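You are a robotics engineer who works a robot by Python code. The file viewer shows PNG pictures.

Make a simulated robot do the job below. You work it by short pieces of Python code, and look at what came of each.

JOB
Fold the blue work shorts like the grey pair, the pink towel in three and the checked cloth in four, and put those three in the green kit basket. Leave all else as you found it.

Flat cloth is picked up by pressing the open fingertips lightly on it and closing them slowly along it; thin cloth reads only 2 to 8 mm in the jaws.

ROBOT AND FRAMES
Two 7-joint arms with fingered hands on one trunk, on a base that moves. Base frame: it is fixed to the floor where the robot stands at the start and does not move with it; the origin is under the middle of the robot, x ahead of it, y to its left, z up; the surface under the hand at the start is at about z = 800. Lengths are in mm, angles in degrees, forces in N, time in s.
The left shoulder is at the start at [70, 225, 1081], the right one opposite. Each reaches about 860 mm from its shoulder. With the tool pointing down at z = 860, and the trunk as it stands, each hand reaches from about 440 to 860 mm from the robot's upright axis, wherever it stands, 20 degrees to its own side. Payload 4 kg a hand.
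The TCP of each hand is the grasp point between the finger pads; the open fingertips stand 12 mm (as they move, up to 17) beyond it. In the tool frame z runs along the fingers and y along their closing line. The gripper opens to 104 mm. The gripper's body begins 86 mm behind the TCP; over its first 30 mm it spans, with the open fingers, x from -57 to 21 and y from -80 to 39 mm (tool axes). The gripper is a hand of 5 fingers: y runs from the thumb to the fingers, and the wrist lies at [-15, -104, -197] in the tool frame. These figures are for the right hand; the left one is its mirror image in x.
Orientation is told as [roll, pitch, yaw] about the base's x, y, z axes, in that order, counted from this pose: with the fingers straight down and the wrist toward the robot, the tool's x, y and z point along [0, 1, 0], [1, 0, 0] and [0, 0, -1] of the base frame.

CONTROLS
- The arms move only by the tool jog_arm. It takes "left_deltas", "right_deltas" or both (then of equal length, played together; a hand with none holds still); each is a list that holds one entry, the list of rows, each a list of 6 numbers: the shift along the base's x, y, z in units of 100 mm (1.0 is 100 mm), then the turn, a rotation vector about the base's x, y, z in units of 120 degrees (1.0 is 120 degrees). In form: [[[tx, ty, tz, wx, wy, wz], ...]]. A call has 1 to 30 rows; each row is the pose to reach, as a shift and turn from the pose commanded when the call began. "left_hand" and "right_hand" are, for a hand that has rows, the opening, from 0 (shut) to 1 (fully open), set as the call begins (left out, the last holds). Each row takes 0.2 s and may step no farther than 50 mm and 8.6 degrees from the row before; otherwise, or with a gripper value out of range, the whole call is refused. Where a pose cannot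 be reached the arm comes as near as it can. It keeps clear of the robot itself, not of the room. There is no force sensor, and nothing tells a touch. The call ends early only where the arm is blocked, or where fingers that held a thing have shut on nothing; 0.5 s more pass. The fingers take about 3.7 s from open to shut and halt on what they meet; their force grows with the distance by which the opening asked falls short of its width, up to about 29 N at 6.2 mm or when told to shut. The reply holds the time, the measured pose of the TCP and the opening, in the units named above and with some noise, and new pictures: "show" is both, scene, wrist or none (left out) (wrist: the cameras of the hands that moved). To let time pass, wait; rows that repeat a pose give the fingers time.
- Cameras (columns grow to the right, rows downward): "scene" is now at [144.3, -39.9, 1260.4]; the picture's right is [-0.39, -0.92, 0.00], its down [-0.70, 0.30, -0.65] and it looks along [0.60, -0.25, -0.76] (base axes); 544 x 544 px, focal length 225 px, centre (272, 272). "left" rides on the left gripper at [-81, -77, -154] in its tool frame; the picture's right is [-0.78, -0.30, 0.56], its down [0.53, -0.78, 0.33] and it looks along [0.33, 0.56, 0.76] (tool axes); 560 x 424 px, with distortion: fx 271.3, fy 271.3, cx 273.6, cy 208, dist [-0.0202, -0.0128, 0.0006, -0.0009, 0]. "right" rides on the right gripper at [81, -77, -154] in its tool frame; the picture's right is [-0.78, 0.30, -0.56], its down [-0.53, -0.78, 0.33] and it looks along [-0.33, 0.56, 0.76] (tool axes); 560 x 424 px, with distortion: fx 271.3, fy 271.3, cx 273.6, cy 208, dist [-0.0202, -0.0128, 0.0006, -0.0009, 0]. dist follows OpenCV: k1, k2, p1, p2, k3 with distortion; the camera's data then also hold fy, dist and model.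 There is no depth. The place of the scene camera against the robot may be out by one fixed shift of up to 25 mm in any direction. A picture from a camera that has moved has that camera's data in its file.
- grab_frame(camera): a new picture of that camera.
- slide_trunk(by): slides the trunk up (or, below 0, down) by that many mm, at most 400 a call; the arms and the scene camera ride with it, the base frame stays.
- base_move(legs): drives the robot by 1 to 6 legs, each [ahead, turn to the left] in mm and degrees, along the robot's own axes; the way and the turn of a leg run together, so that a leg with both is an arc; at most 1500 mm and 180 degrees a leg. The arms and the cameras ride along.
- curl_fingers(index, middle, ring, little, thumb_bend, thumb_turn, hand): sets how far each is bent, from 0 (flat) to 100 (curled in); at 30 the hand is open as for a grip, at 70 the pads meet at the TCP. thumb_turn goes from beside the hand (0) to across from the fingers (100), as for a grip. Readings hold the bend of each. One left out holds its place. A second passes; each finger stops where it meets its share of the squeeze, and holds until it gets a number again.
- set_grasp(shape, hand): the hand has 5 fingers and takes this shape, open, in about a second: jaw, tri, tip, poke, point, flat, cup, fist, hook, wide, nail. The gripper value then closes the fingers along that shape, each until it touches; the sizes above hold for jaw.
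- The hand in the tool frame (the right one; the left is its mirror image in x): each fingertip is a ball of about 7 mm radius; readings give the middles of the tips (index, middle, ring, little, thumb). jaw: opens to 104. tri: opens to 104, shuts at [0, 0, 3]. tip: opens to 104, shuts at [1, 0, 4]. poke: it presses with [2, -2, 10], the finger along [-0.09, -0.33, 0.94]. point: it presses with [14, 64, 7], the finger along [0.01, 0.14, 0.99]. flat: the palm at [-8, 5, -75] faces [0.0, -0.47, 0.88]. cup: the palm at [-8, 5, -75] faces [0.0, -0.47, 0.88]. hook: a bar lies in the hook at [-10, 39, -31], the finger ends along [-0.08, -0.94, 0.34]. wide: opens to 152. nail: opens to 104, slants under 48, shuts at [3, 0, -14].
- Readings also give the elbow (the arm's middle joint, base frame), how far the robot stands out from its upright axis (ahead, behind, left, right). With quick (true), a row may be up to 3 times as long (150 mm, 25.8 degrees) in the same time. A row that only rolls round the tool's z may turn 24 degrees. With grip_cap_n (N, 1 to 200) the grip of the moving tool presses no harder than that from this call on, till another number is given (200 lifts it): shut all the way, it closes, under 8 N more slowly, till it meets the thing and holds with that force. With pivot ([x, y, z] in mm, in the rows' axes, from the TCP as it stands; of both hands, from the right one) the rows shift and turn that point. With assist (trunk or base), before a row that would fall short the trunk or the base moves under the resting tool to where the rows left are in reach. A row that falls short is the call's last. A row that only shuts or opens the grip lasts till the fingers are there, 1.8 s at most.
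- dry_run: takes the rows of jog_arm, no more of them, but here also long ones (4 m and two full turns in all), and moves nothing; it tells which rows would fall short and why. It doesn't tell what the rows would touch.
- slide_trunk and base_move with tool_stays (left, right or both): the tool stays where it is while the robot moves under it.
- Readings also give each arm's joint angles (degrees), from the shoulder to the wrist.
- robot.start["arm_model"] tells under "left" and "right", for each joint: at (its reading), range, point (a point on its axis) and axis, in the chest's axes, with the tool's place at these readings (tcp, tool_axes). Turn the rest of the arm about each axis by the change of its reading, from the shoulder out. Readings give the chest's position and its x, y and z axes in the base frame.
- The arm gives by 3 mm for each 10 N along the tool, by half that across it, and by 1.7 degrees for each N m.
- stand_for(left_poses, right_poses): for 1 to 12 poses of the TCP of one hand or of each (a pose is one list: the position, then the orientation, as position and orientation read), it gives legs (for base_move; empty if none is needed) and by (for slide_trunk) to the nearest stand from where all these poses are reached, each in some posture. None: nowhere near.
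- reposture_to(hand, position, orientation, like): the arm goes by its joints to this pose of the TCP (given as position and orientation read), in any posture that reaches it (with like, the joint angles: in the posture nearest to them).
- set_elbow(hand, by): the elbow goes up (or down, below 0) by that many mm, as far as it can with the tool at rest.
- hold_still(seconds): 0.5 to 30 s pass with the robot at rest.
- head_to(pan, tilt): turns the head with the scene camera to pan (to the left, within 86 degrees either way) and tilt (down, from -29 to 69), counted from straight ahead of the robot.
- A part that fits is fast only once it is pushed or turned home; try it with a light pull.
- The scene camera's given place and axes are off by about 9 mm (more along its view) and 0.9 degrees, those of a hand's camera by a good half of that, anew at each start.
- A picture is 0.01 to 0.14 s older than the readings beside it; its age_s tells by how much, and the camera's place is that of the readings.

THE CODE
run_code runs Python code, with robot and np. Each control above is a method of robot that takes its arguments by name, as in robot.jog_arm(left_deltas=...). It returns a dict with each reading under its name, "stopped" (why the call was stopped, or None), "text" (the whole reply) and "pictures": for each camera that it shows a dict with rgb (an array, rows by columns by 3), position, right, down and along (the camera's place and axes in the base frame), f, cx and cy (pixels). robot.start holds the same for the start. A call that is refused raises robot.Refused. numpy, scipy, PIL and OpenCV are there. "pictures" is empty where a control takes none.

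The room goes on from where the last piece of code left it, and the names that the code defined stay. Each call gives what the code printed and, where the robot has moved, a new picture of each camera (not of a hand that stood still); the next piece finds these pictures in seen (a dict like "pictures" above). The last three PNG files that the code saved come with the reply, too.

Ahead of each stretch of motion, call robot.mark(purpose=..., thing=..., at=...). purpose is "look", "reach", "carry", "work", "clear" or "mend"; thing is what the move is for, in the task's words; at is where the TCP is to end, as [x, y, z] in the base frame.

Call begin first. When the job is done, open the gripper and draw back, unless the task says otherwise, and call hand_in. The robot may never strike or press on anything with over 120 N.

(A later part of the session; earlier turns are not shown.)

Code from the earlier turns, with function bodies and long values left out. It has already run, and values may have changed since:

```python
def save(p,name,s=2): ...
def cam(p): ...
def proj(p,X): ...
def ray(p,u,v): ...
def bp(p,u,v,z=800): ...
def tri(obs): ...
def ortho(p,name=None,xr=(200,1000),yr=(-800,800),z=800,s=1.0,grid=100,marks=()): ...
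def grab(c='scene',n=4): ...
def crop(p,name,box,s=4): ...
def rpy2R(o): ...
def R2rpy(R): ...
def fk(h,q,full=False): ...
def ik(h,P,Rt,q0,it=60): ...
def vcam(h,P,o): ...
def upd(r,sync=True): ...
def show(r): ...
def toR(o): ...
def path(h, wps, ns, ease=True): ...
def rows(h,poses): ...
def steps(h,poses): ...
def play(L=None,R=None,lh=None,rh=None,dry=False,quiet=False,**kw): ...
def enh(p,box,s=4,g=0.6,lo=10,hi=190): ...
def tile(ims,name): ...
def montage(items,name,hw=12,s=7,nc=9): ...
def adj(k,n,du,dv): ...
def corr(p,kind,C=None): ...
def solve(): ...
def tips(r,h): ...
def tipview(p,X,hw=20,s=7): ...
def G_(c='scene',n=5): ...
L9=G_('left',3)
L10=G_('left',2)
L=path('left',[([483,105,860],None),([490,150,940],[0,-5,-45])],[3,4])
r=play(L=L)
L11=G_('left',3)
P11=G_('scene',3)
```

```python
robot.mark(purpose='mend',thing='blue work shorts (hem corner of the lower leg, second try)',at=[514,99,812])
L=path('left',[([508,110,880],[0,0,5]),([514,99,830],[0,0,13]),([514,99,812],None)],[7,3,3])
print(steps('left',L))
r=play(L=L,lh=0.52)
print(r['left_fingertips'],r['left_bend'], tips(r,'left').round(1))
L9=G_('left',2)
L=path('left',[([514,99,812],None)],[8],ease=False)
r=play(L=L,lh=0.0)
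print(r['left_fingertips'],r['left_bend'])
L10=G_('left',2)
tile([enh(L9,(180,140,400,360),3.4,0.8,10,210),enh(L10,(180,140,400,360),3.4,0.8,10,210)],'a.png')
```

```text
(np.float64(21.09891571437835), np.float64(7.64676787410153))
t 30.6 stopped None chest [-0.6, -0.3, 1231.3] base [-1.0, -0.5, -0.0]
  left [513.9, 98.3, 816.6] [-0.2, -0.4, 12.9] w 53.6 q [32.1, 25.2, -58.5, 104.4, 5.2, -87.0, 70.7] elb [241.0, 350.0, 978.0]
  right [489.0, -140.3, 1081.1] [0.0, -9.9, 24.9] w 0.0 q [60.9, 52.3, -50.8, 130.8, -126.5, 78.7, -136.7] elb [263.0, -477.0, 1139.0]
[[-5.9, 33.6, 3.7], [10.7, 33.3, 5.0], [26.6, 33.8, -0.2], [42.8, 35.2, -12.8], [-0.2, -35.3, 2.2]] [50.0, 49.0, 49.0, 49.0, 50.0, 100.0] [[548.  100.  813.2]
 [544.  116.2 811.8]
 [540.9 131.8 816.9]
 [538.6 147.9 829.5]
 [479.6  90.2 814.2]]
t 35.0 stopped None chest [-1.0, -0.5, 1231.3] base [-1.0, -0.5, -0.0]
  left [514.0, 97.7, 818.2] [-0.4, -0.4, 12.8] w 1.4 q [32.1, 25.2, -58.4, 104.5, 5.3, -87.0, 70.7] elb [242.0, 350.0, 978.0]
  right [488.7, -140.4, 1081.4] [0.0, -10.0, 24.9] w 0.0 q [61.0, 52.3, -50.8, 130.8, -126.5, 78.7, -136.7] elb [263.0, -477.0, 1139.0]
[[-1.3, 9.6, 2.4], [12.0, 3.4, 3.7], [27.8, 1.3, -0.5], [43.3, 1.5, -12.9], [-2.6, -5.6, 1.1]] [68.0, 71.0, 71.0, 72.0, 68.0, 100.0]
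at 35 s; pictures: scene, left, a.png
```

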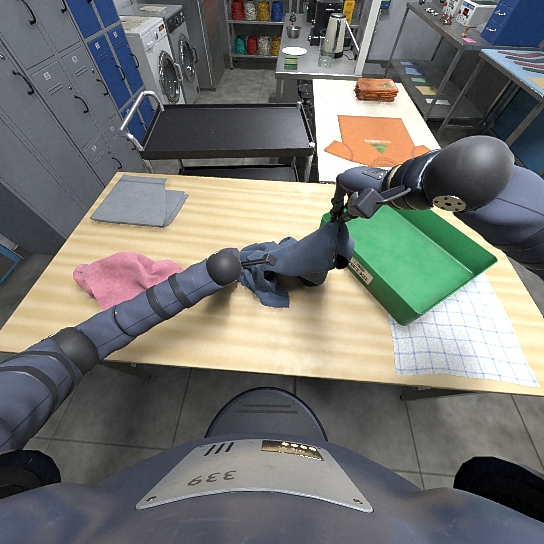

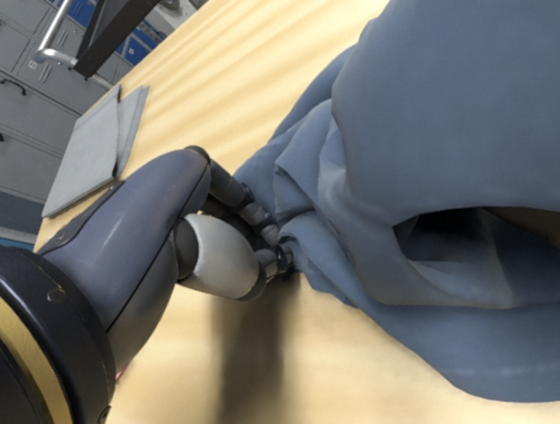

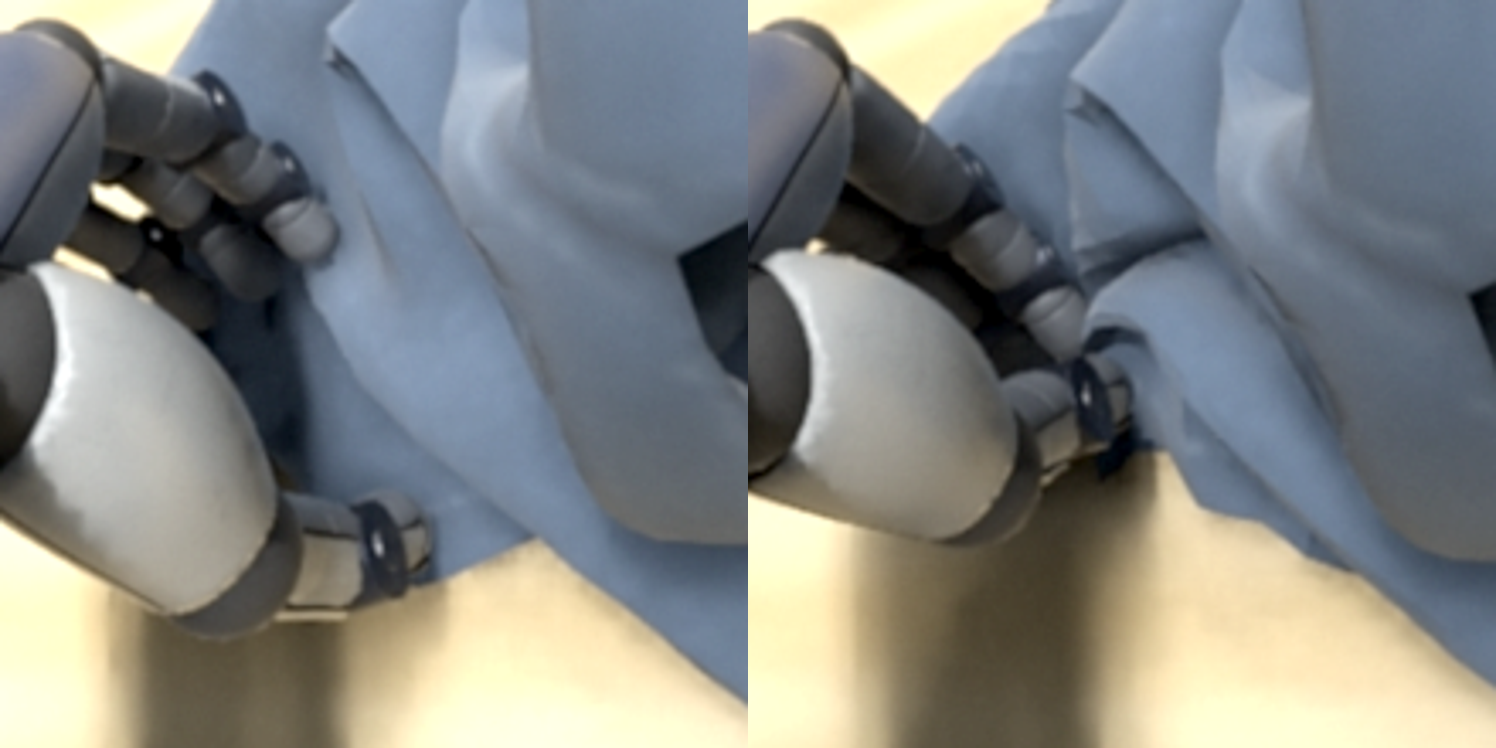

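```python
robot.mark(purpose='work',thing='blue work shorts (lift both legs to open the heap)',at=[520,210,1100])
L=path('left',[([514,110,880],[0,0,10]),([520,210,1100],[0,-15,-10])],[3,8])
R=path('right',[([510,-170,1110],[0,-15,25])],[11])
r=play(L,R)
L12=G_('left',3);P12=G_('scene',4);R12=G_('right',3)
enh(P12,(150,150,400,340),5,0.8,10,210).save('c.png')
```

```text
STOPPED stopped in row 11 (left hand): the held thing left the tool; the commanded pose is now the measured one
t 37.8 stopped stopped in row 11 (left hand): the held thing left the tool; the commanded pose is now the measured one chest [0.7, -0.2, 1230.8] base [-1.0, -0.5, -0.0]
  left [519.9, 210.2, 1101.1] [0.2, -14.9, -9.9] w 0.0 q [48.2, 52.3, -32.5, 130.4, 44.4, -86.2, 43.5] elb [238.0, 480.0, 1104.0]
  right [509.8, -169.8, 1111.1] [0.1, -15.0, 25.1] w 0.0 q [59.9, 57.6, -45.2, 129.1, -122.9, 72.5, -142.1] elb [240.0, -496.0, 1148.0]
at 38 s; pictures: scene, right, left, c.png
```

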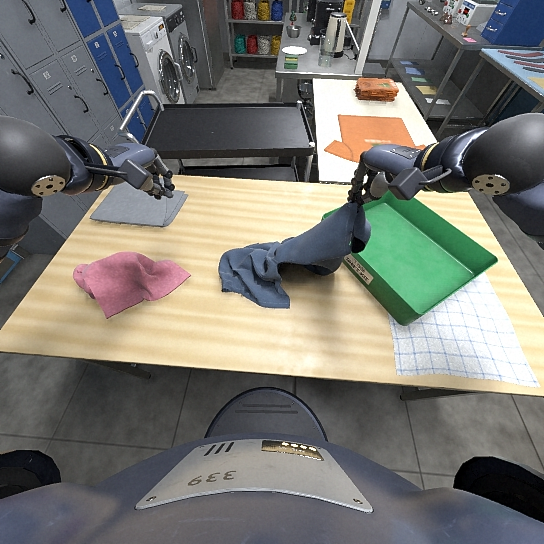

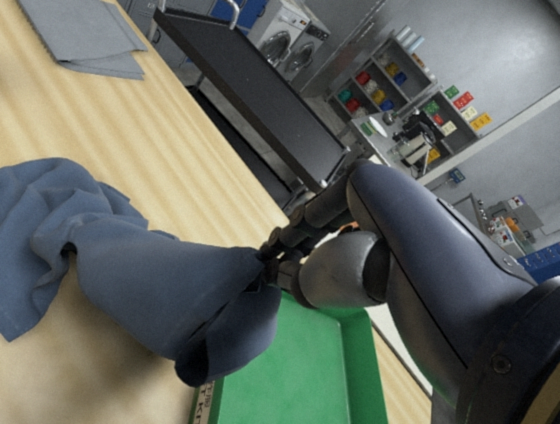

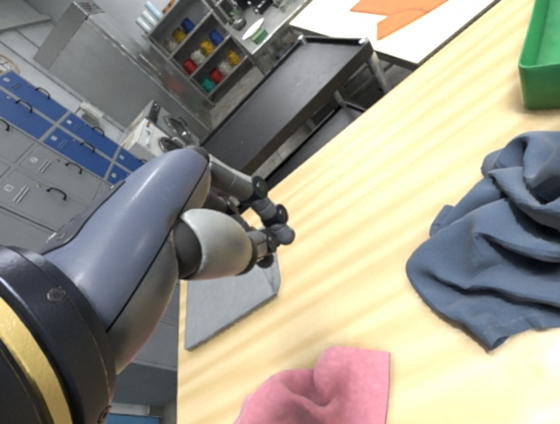

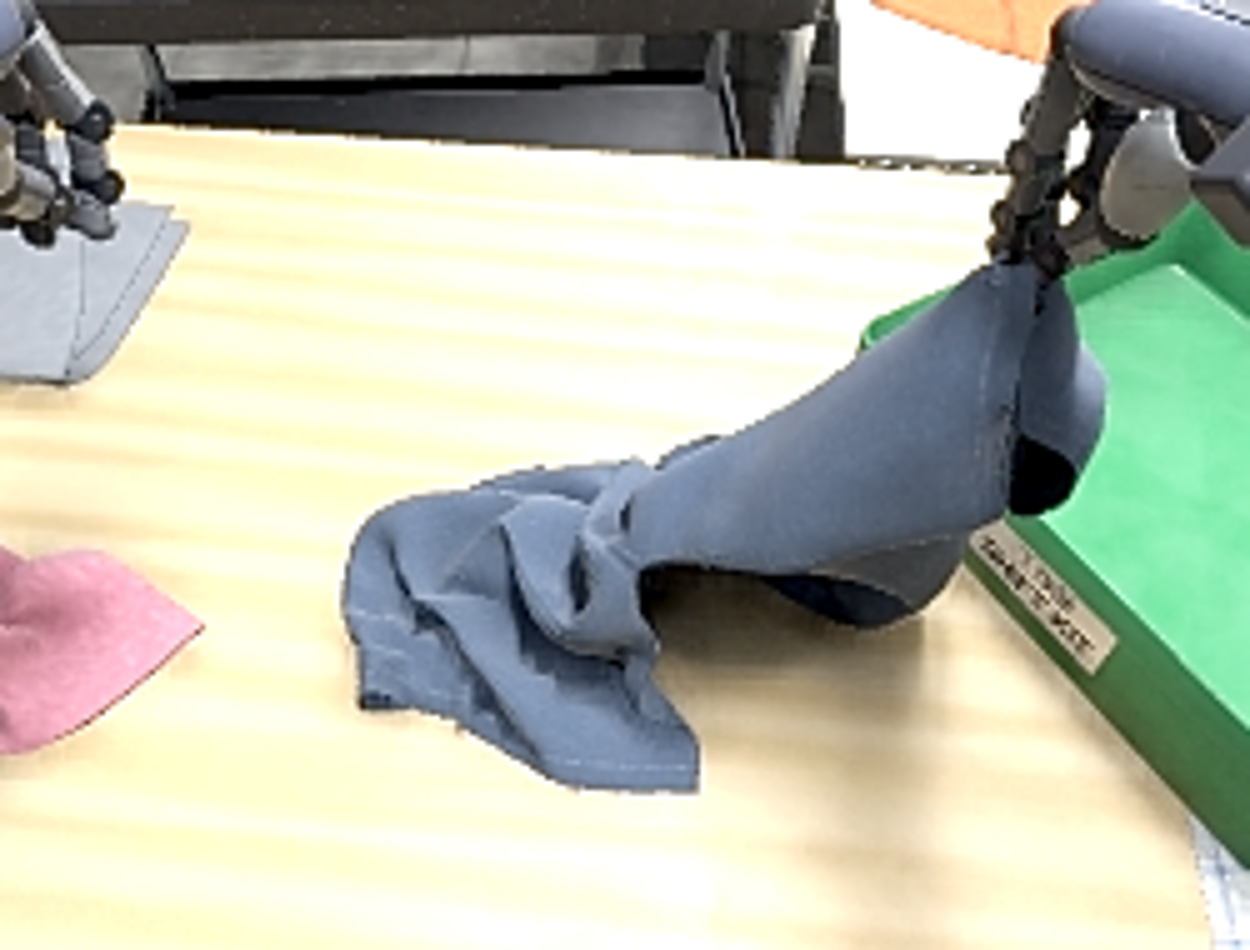

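```python
robot.mark(purpose='mend',thing='blue work shorts (grip the lower leg anew with a larger fold)',at=[480,80,812])
L=path('left',[([490,130,950],[0,0,-55])],[8])
r=play(L=L,lh=0.9)
L13=G_('left',4)
ortho(L13,'a.png',xr=(380,700),yr=(-120,220),z=805,s=3,grid=50)
enh(L13,(240,0,500,330),3.4,0.8,10,210).save('b.png')
```

```text
t 40.0 stopped None chest [0.3, -0.1, 1230.9] base [-1.0, -0.5, -0.0]
  left [489.3, 130.0, 949.8] [0.0, -0.1, -55.1] w 93.2 q [42.9, 45.4, -46.2, 114.4, 65.1, -70.3, -2.9] elb [245.0, 450.0, 1063.0]
  right [509.2, -169.7, 1111.3] [0.1, -15.0, 25.1] w 0.0 q [59.9, 57.6, -45.2, 129.1, -122.9, 72.5, -142.1] elb [240.0, -496.0, 1148.0]
at 40 s; pictures: scene, left, a.png, b.png
```

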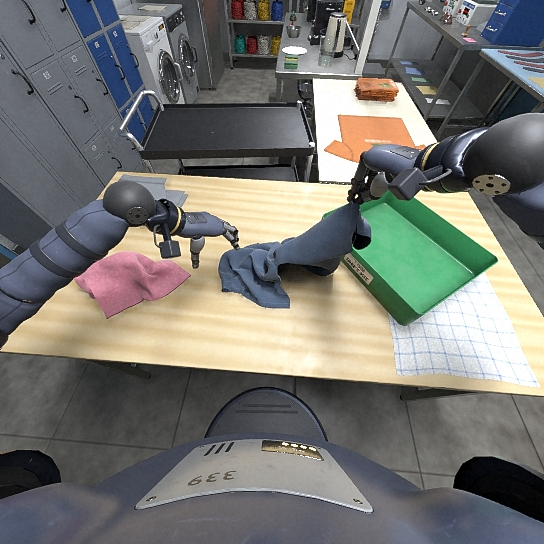

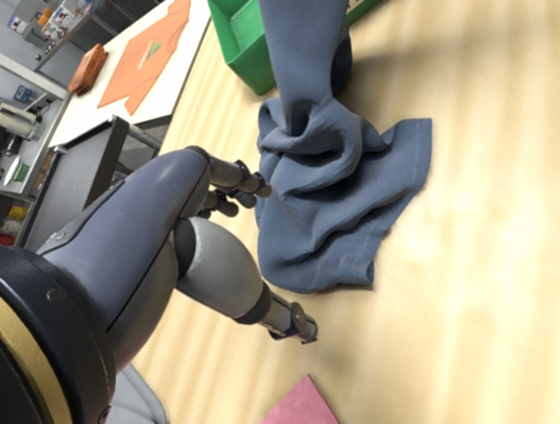

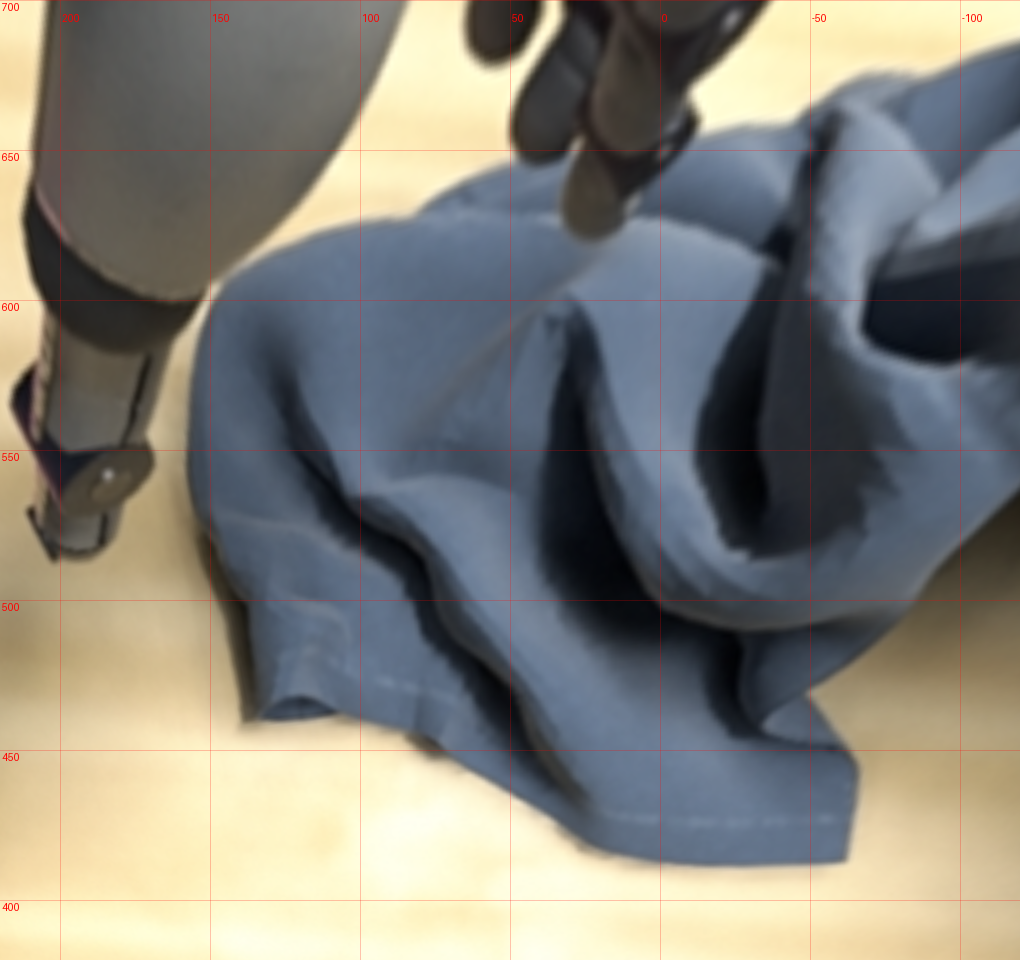

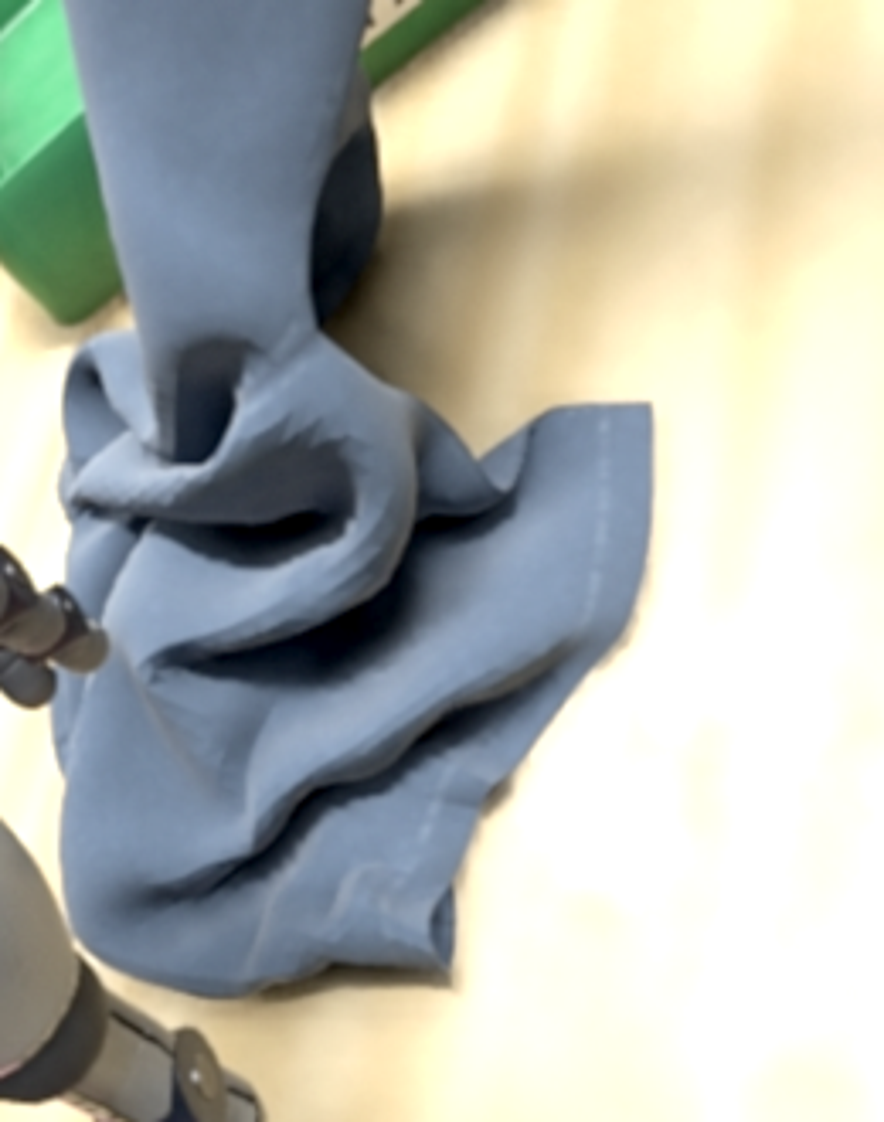

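```python
L=path('left',[([483,90,865],[0,0,-82]),([483,90,826],None),([483,90,813],None)],[5,2,3])
print(steps('left',L))
r=play(L=L,lh=0.8)
print(r['left_fingertips'],r['left_bend'], tips(r,'left').round(1))
L9=G_('left',2)
L=path('left',[([483,90,813],None)],[12],ease=False)
r=play(L=L,lh=0.0)
print(r['left_fingertips'],r['left_bend'])
L10=G_('left',2)
tile([enh(L9,(180,140,400,360),3.4,0.8,10,210),enh(L10,(180,140,400,360),3.4,0.8,10,210)],'a.png')
```

```text
(np.float64(24.195564844197406), np.float64(5.869565217391307))
t 44.2 stopped None chest [-0.1, -0.2, 1230.9] base [-1.0, -0.5, -0.0]
  left [482.8, 89.3, 815.4] [0.1, -0.4, -82.1] w 81.4 q [38.0, 35.3, -54.8, 93.4, 74.7, -62.2, -43.7] elb [250.0, 403.0, 1018.0]
  right [508.8, -169.8, 1111.3] [0.1, -15.0, 25.1] w 0.0 q [59.8, 57.6, -45.2, 129.1, -122.9, 72.5, -142.1] elb [240.0, -496.0, 1148.0]
[[-5.9, 48.8, 2.9], [11.3, 48.9, 4.0], [28.7, 48.6, 0.0], [41.7, 48.5, -15.3], [-0.3, -49.0, 3.0]] [38.0, 38.0, 38.0, 38.0, 39.0, 98.0] [[483.7  40.1 812.8]
 [500.7  42.4 811.8]
 [517.9  45.1 815.8]
 [530.7  47.1 831.1]
 [475.8 137.8 812.1]]
t 50.6 stopped None chest [-0.2, -0.2, 1230.9] base [-1.0, -0.5, -0.0]
  left [483.6, 89.5, 816.1] [0.2, -0.1, -82.0] w 0.0 q [38.2, 35.2, -54.9, 93.4, 74.4, -62.5, -43.4] elb [252.0, 402.0, 1019.0]
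  right [508.7, -169.8, 1111.5] [0.1, -15.0, 25.1] w 0.0 q [59.9, 57.6, -45.2, 129.1, -122.9, 72.5, -142.1] elb [240.0, -496.0, 1148.0]
[[-7.4, 2.2, 4.1], [6.1, 3.1, 5.1], [28.2, 2.1, 0.9], [43.5, 36.7, -12.3], [-0.6, -14.0, 3.0]] [70.0, 71.0, 71.0, 48.0, 67.0, 100.0]
at 51 s; pictures: scene, left, a.png
```

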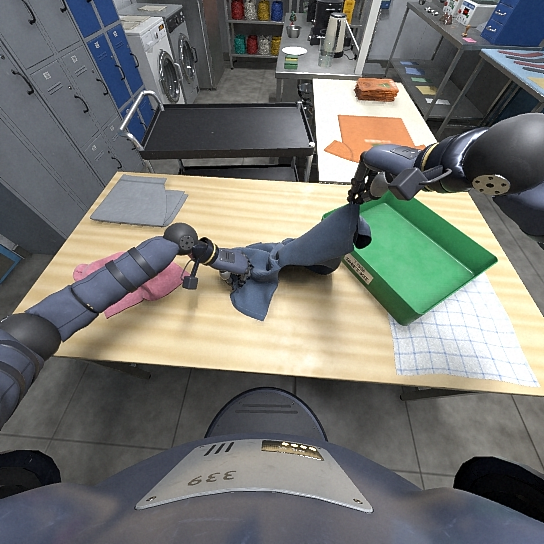

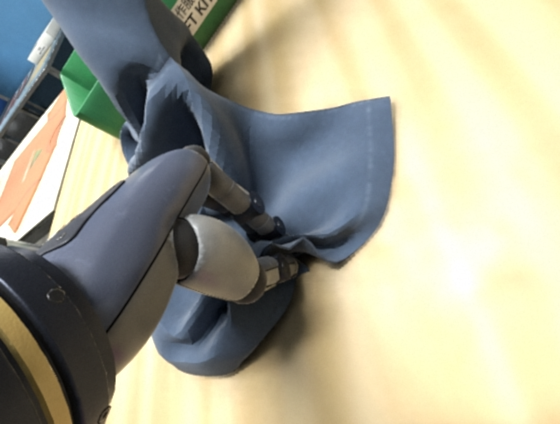

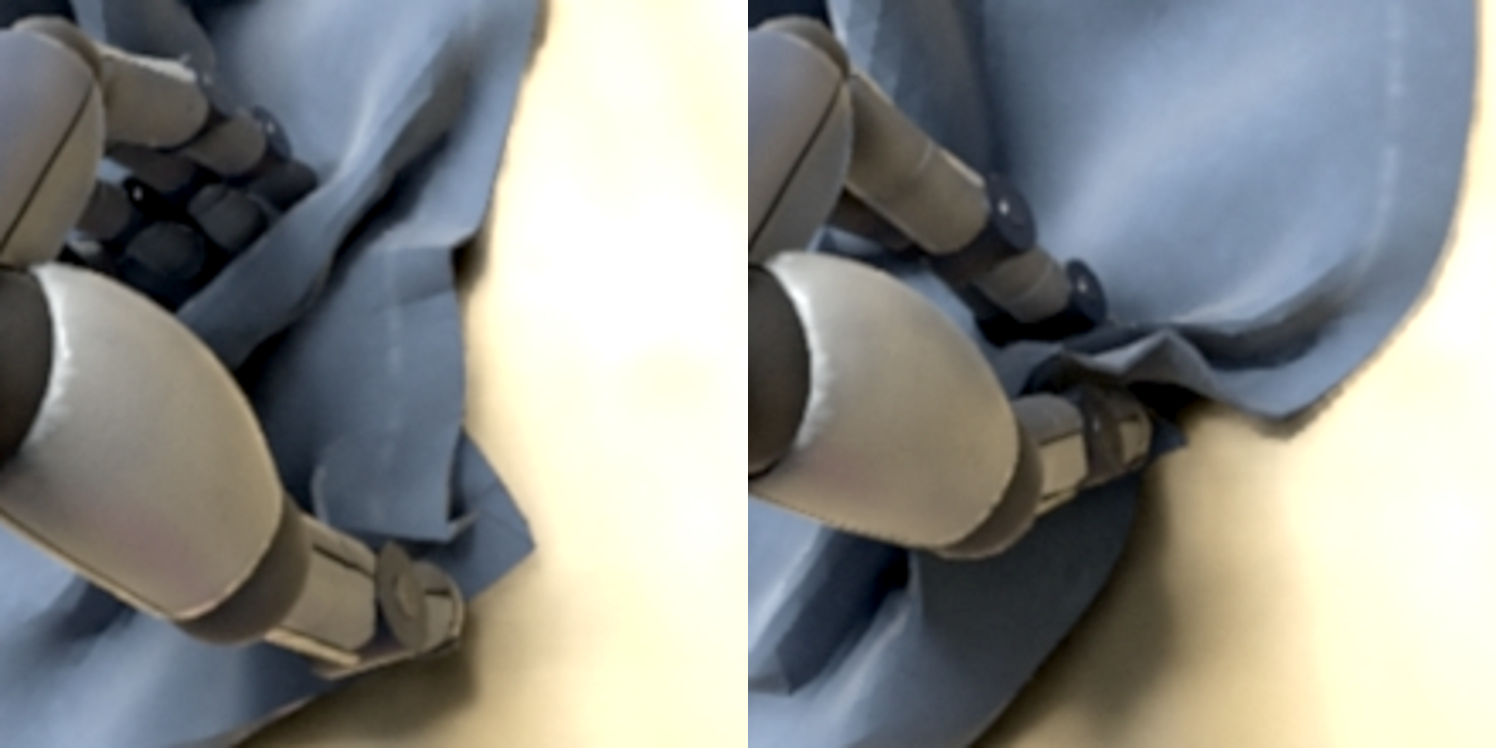

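```python
robot.mark(purpose='work',thing='blue work shorts (lift both legs to open the heap)',at=[520,190,1090])
L=path('left',[([486,98,870],[0,0,-80]),([520,190,1090],[0,-15,-50])],[4,10])
r=play(L=L)
print(r['left_fingertips'])
L12=G_('left',3);P12=G_('scene',4);R12=G_('right',3)
enh(P12,(150,150,400,340),5,0.8,10,210).save('c.png')
```

```text
t 53.9 stopped None chest [0.2, 0.0, 1231.1] base [-1.0, -0.5, -0.0]
  left [519.5, 190.0, 1090.4] [0.1, -14.9, -50.1] w 0.0 q [47.5, 56.8, -31.6, 115.6, 82.6, -65.6, -5.7] elb [221.0, 495.0, 1116.0]
  right [509.1, -169.7, 1111.3] [0.1, -15.0, 25.1] w 0.0 q [59.8, 57.6, -45.2, 129.1, -122.9, 72.5, -142.0] elb [240.0, -496.0, 1149.0]
[[-7.3, 3.3, 3.3], [7.1, 4.0, 4.7], [27.6, 0.8, 0.8], [42.8, 38.2, -11.5], [0.2, -12.9, 4.0]]
at 54 s; pictures: scene, left, c.png
```

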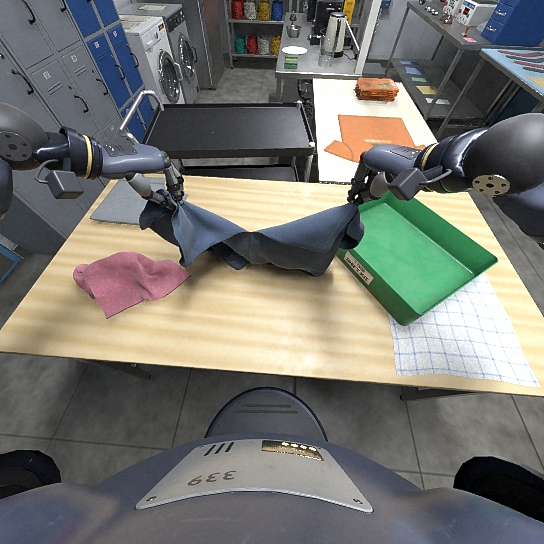

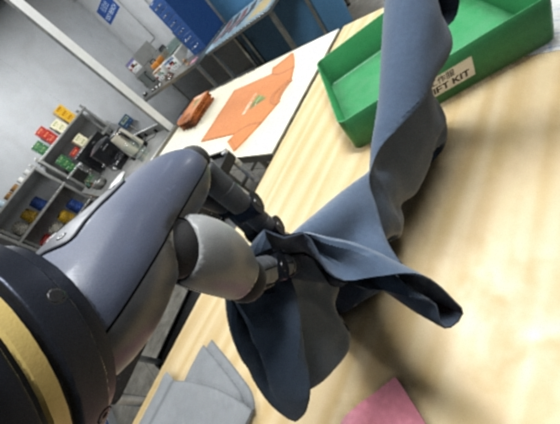

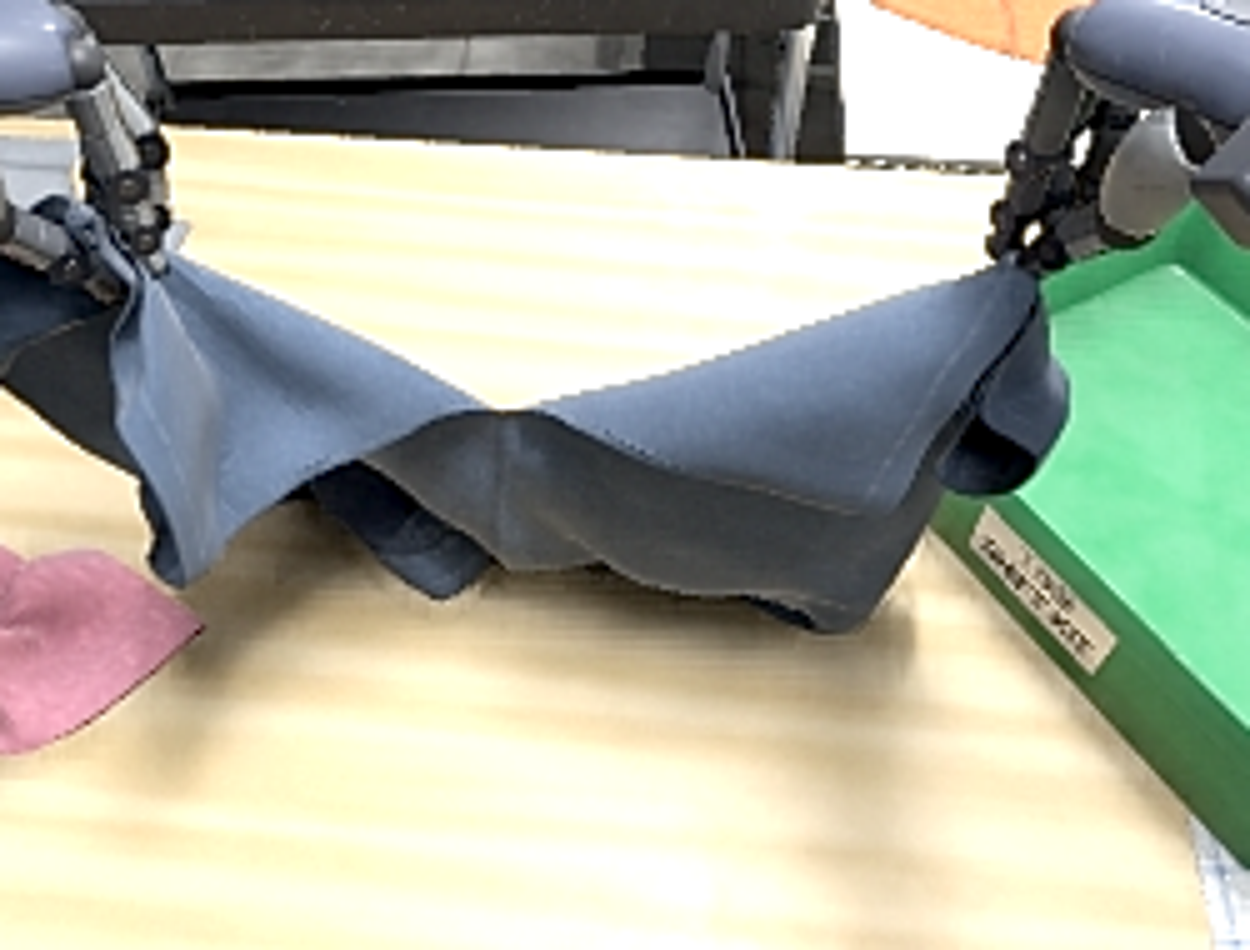

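```python
robot.mark(purpose='work',thing='blue work shorts (let the waist hang free)',at=[600,215,1270])
L=path('left',[([600,215,1270],[0,-35,-45])],[9]); R=path('right',[([600,-175,1270],[0,-35,25])],[9])
play(L,R,dry=True)
r=play(L,R)
print(r['left_fingertips'],r['right_fingertips'])
L14=G_('left',3);P14=G_('scene',4);R14=G_('right',3)
enh(P14,(150,90,400,320),4.5,0.7,10,210).save('c.png')
```

```text
L steps [24.2  2.5]
R steps [22.3  2.4]
every row is in reach
left fingertips at the last pose, as now bent (base frame): [[598.0, 208.0, 1269.0], [609.0, 216.0, 1269.0], [619.0, 235.0, 1270.0], [647.0, 228.0, 1302.0], [593.0, 221.0, 1260.0]]
right fingertips at the last pose, as now bent (base frame): [[604.0, -166.0, 1270.0], [603.0, -184.0, 1268.0], [611.0, -200.0, 1270.0], [613.0, -216.0, 1281.0], [597.0, -176.0, 1265.0]]
t 56.7 stopped None chest [0.6, -0.1, 1231.1] base [-1.0, -0.5, -0.0]
  left [599.9, 214.4, 1269.7] [0.0, -34.8, -45.1] w 0.0 q [64.2, 49.2, -24.0, 98.9, 87.6, -65.4, -8.8] elb [278.0, 469.0, 1151.0]
  right [599.6, -174.7, 1270.1] [0.0, -35.0, 25.1] w 0.0 q [72.3, 50.4, -39.3, 113.4, -122.2, 64.7, -150.8] elb [284.0, -471.0, 1179.0]
[[-5.9, 5.4, 5.4], [7.4, 4.1, 4.5], [28.7, -0.1, -0.4], [42.8, 38.2, -11.5], [-1.2, -12.2, 3.4]] [[5.7, 6.5, 5.1], [-10.2, -1.7, 1.0], [-28.8, -0.2, -0.7], [-42.5, 2.1, -12.5], [-0.3, -3.9, 2.9]]
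at 57 s; pictures: scene, right, left, c.png
```

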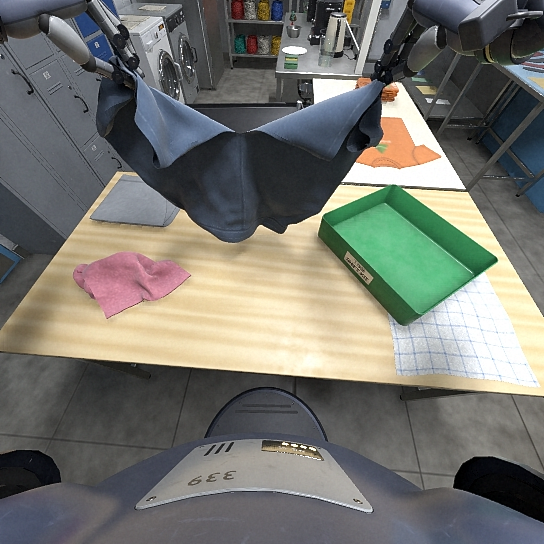

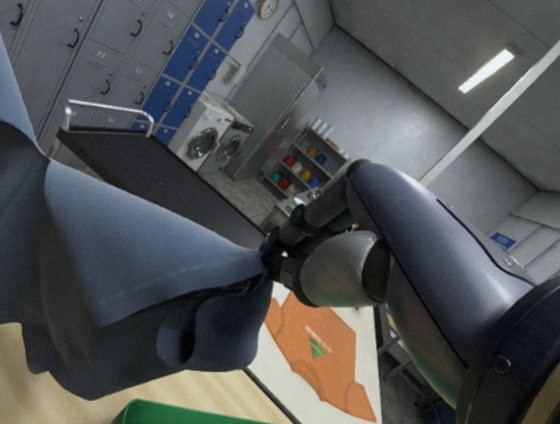

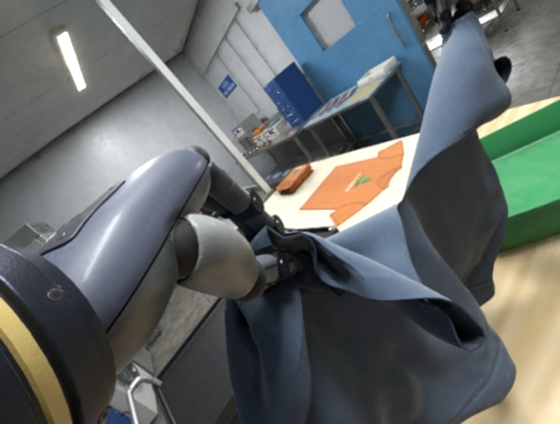

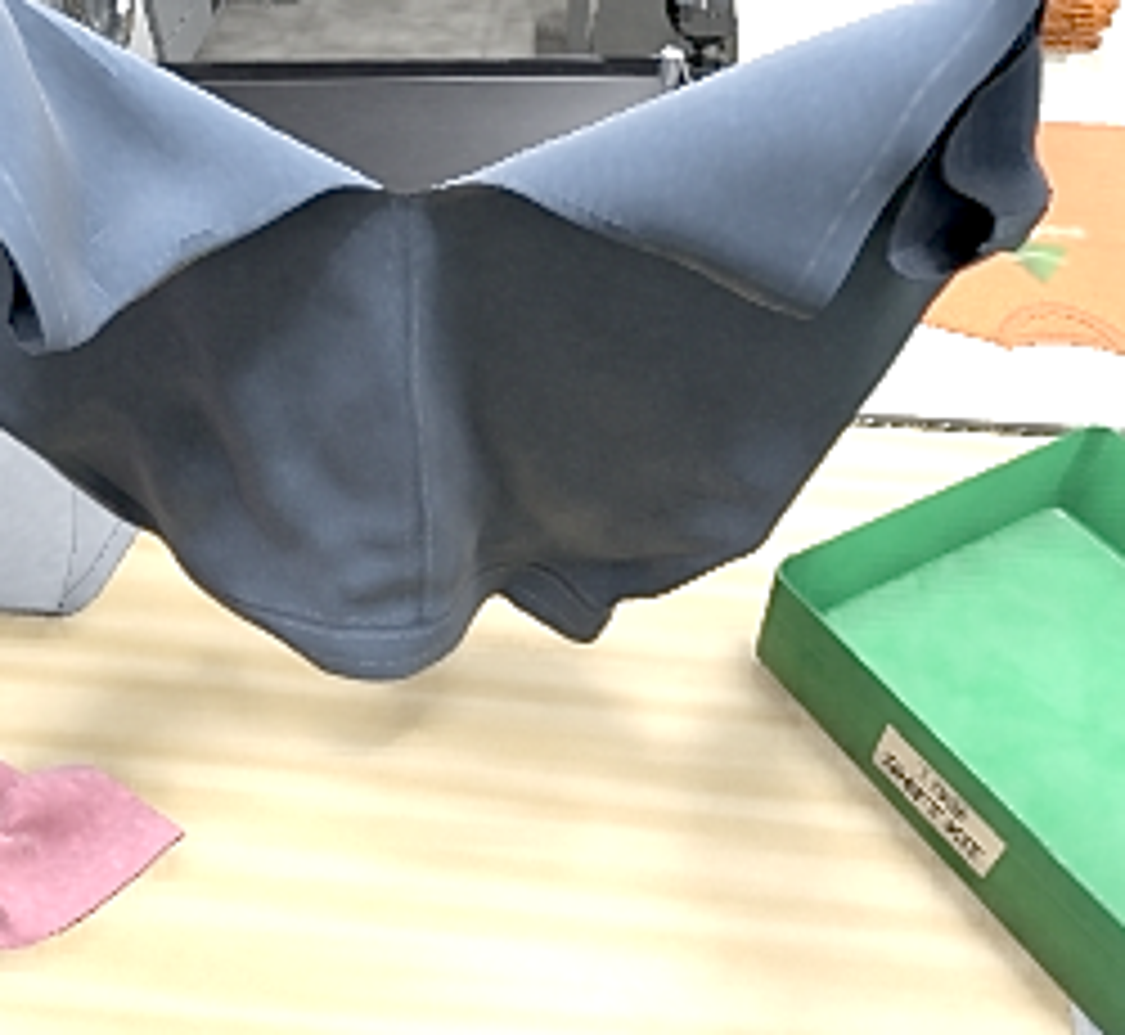

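```python
print('crotch',tri([(P14,240,133),(L14,399,205),(R14,48,161)]))
print('R inner',tri([(P14,332,160),(R14,101,327)]))
print('waist',tri([(P14,243,240),(L14,512,385)]))
ortho(P14,'a.png',z=801,s=0.9,xr=(200,1000),yr=(-800,800))
tile([enh(L14,(200,0,560,424),2.2,0.6,10,190),enh(R14,(0,0,330,424),2.2,0.6,10,190)],'b.png')
```

```text
crotch (array([ 630.46220629,   58.08736139, 1165.81970899]), [array([1.5, 1.9]), array([-1. ,  0.2]), array([-0.2, -3.6])])
R inner (array([ 556.18502749, -116.69998019, 1161.77755762]), [array([-0., -0.]), array([-0. ,  0.1])])
waist (array([600.18780251,  90.57010352, 860.11049235]), [array([-3.1,  3.4]), array([ -6.4, -10.8])])
at 57 s; pictures: a.png, b.png
```

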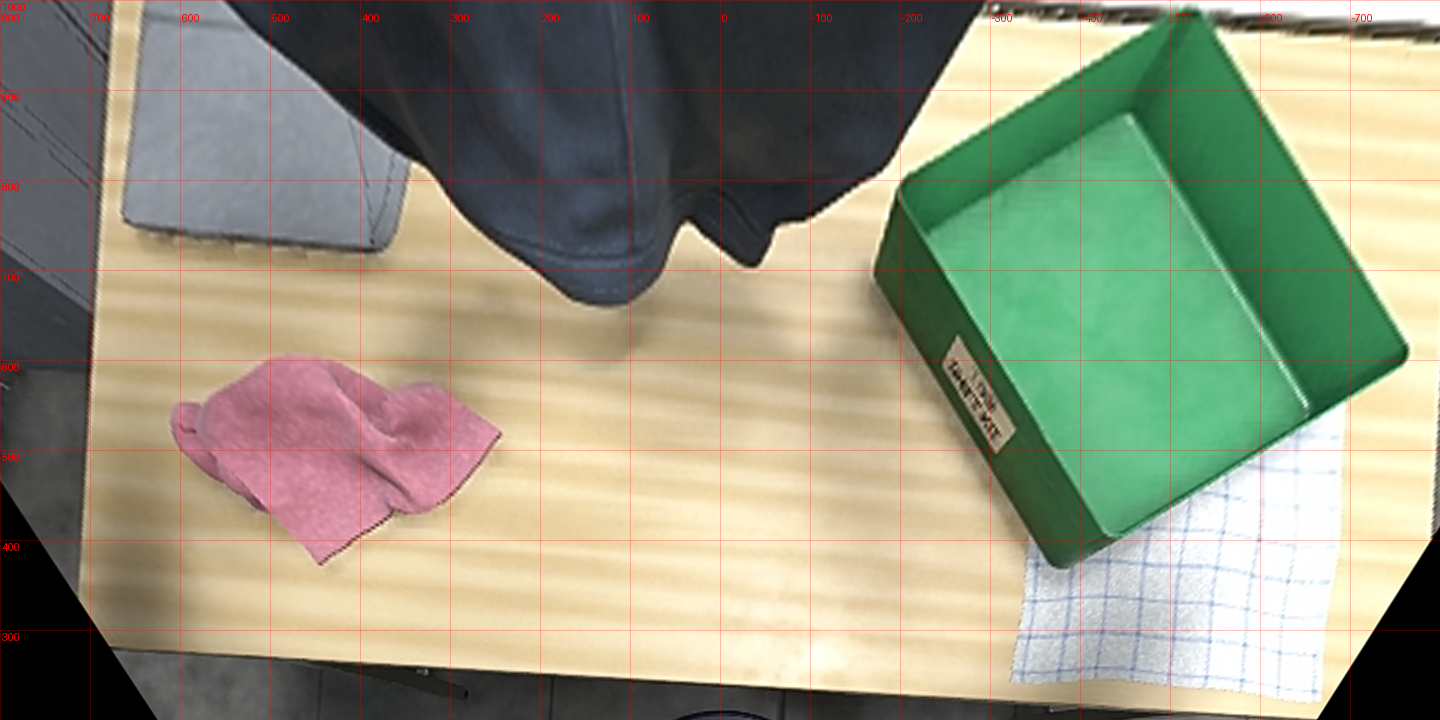

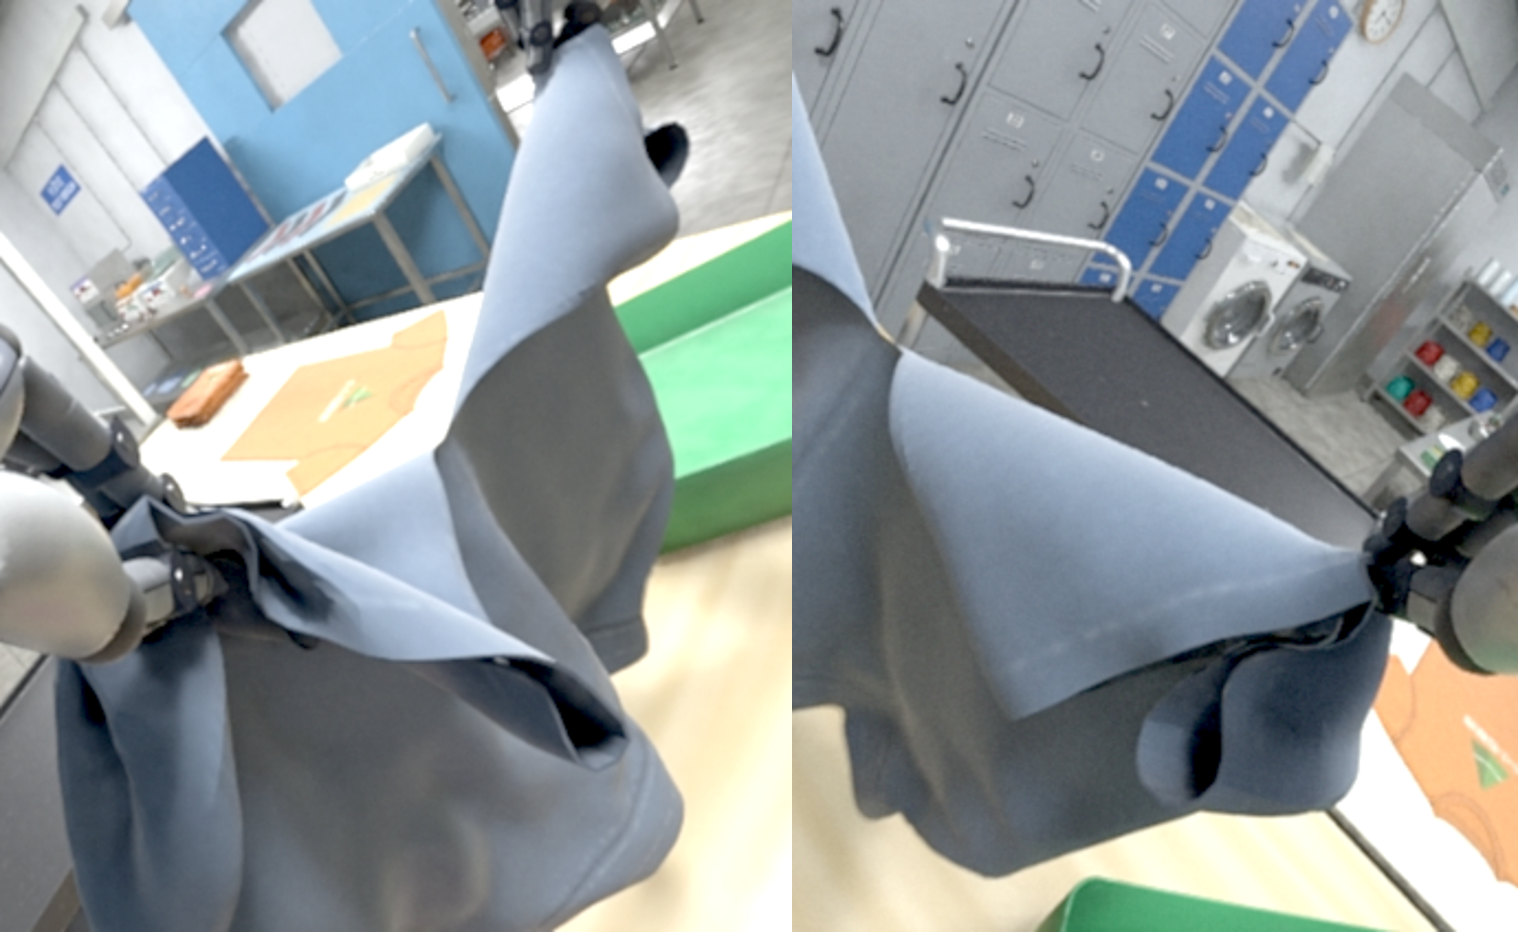

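```python
L=path('left',[([400,160,1245],[0,-15,-45]),([440,165,1195],[0,-15,-45]),([610,210,1055],[0,-25,-35]),([775,245,885],[0,-35,-25])],[10,3,7,8])
R=path('right',[([400,-180,1245],[0,-15,25]),([440,-175,1195],[0,-15,25]),([610,-125,1055],[0,-25,20]),([775,-85,885],[0,-35,15])],[10,3,7,8])
r=play(L,R,dry=True)
```

```text
L steps [41.2  2.1]
R steps [40.   2.1]
right hand would fall short: row 24, 25, 26, 27, 28 (row 24: joint 5 at its end (1 is at the shoulder); short by 7.0 mm and 0.0 degrees; another posture of the arm reaches the last pose; with assist the robot looks for a place from which the rows are in reach)
left fingertips at the last pose, as now bent (base frame): [[778.0, 237.0, 884.0], [783.0, 250.0, 884.0], [786.0, 271.0, 885.0], [815.0, 274.0, 917.0], [767.0, 248.0, 876.0]]
right fingertips at the last pose, as now bent (base frame): [[780.0, -77.0, 885.0], [776.0, -95.0, 883.0], [781.0, -112.0, 885.0], [780.0, -128.0, 896.0], [773.0, -85.0, 881.0]]
at 60 s; pictures: scene
```

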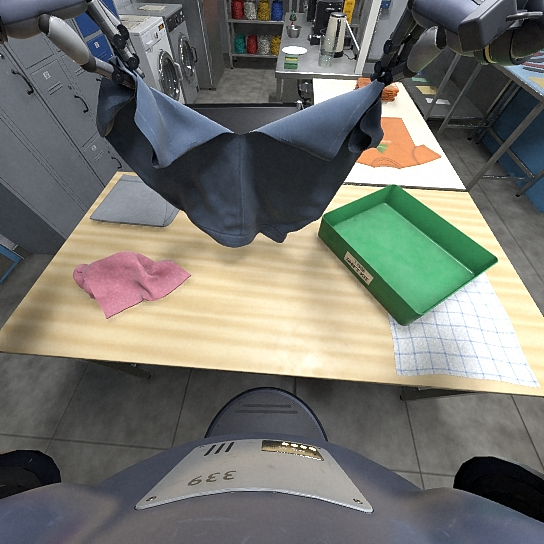

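```python
L=path('left',[([390,160,1245],[0,-15,-45]),([425,165,1195],[0,-15,-45]),([590,205,1055],[0,-20,-38]),([750,240,890],[0,-28,-28])],[11,3,7,8])
R=path('right',[([390,-180,1245],[0,-15,25]),([425,-175,1195],[0,-15,25]),([590,-130,1055],[0,-17,25]),([750,-90,890],[0,-20,25])],[11,3,7,8])
d=play(L,R,dry=True)
if 'every row is in reach' in d['text']:
    robot.mark(purpose='work',thing='blue work shorts (lay them out, waist toward me)',at=[750,240,890])
    r=play(L,R)
    P15=G_('scene',4); enh(P15,(150,150,400,380),4.5,0.7,10,210).save('c.png'); ortho(P15,'a.png',z=803,s=1.4,xr=(200,900),yr=(-400,500))
```

```text
L steps [39.6  1.9]
R steps [38.5  1.9]
every row is in reach
left fingertips at the last pose, as now bent (base frame): [[752.0, 232.0, 888.0], [758.0, 244.0, 888.0], [763.0, 265.0, 890.0], [794.0, 265.0, 919.0], [741.0, 244.0, 882.0]]
right fingertips at the last pose, as now bent (base frame): [[753.0, -81.0, 888.0], [752.0, -100.0, 889.0], [761.0, -115.0, 890.0], [765.0, -130.0, 902.0], [747.0, -91.0, 886.0]]
t 68.9 stopped None chest [-0.2, 0.0, 1230.3] base [-1.0, -0.5, -0.0]
  left [749.0, 240.2, 890.2] [0.1, -27.9, -28.1] w 0.0 q [45.2, 31.0, -38.3, 58.9, 80.0, -28.7, -37.7] elb [286.0, 384.0, 1038.0]
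  right [749.3, -89.7, 891.0] [0.2, -20.1, 25.1] w 0.0 q [62.6, 23.5, -73.9, 61.4, -134.5, 26.7, -155.5] elb [348.0, -339.0, 1092.0]
at 69 s; pictures: scene, right, left, c.png, a.png
```

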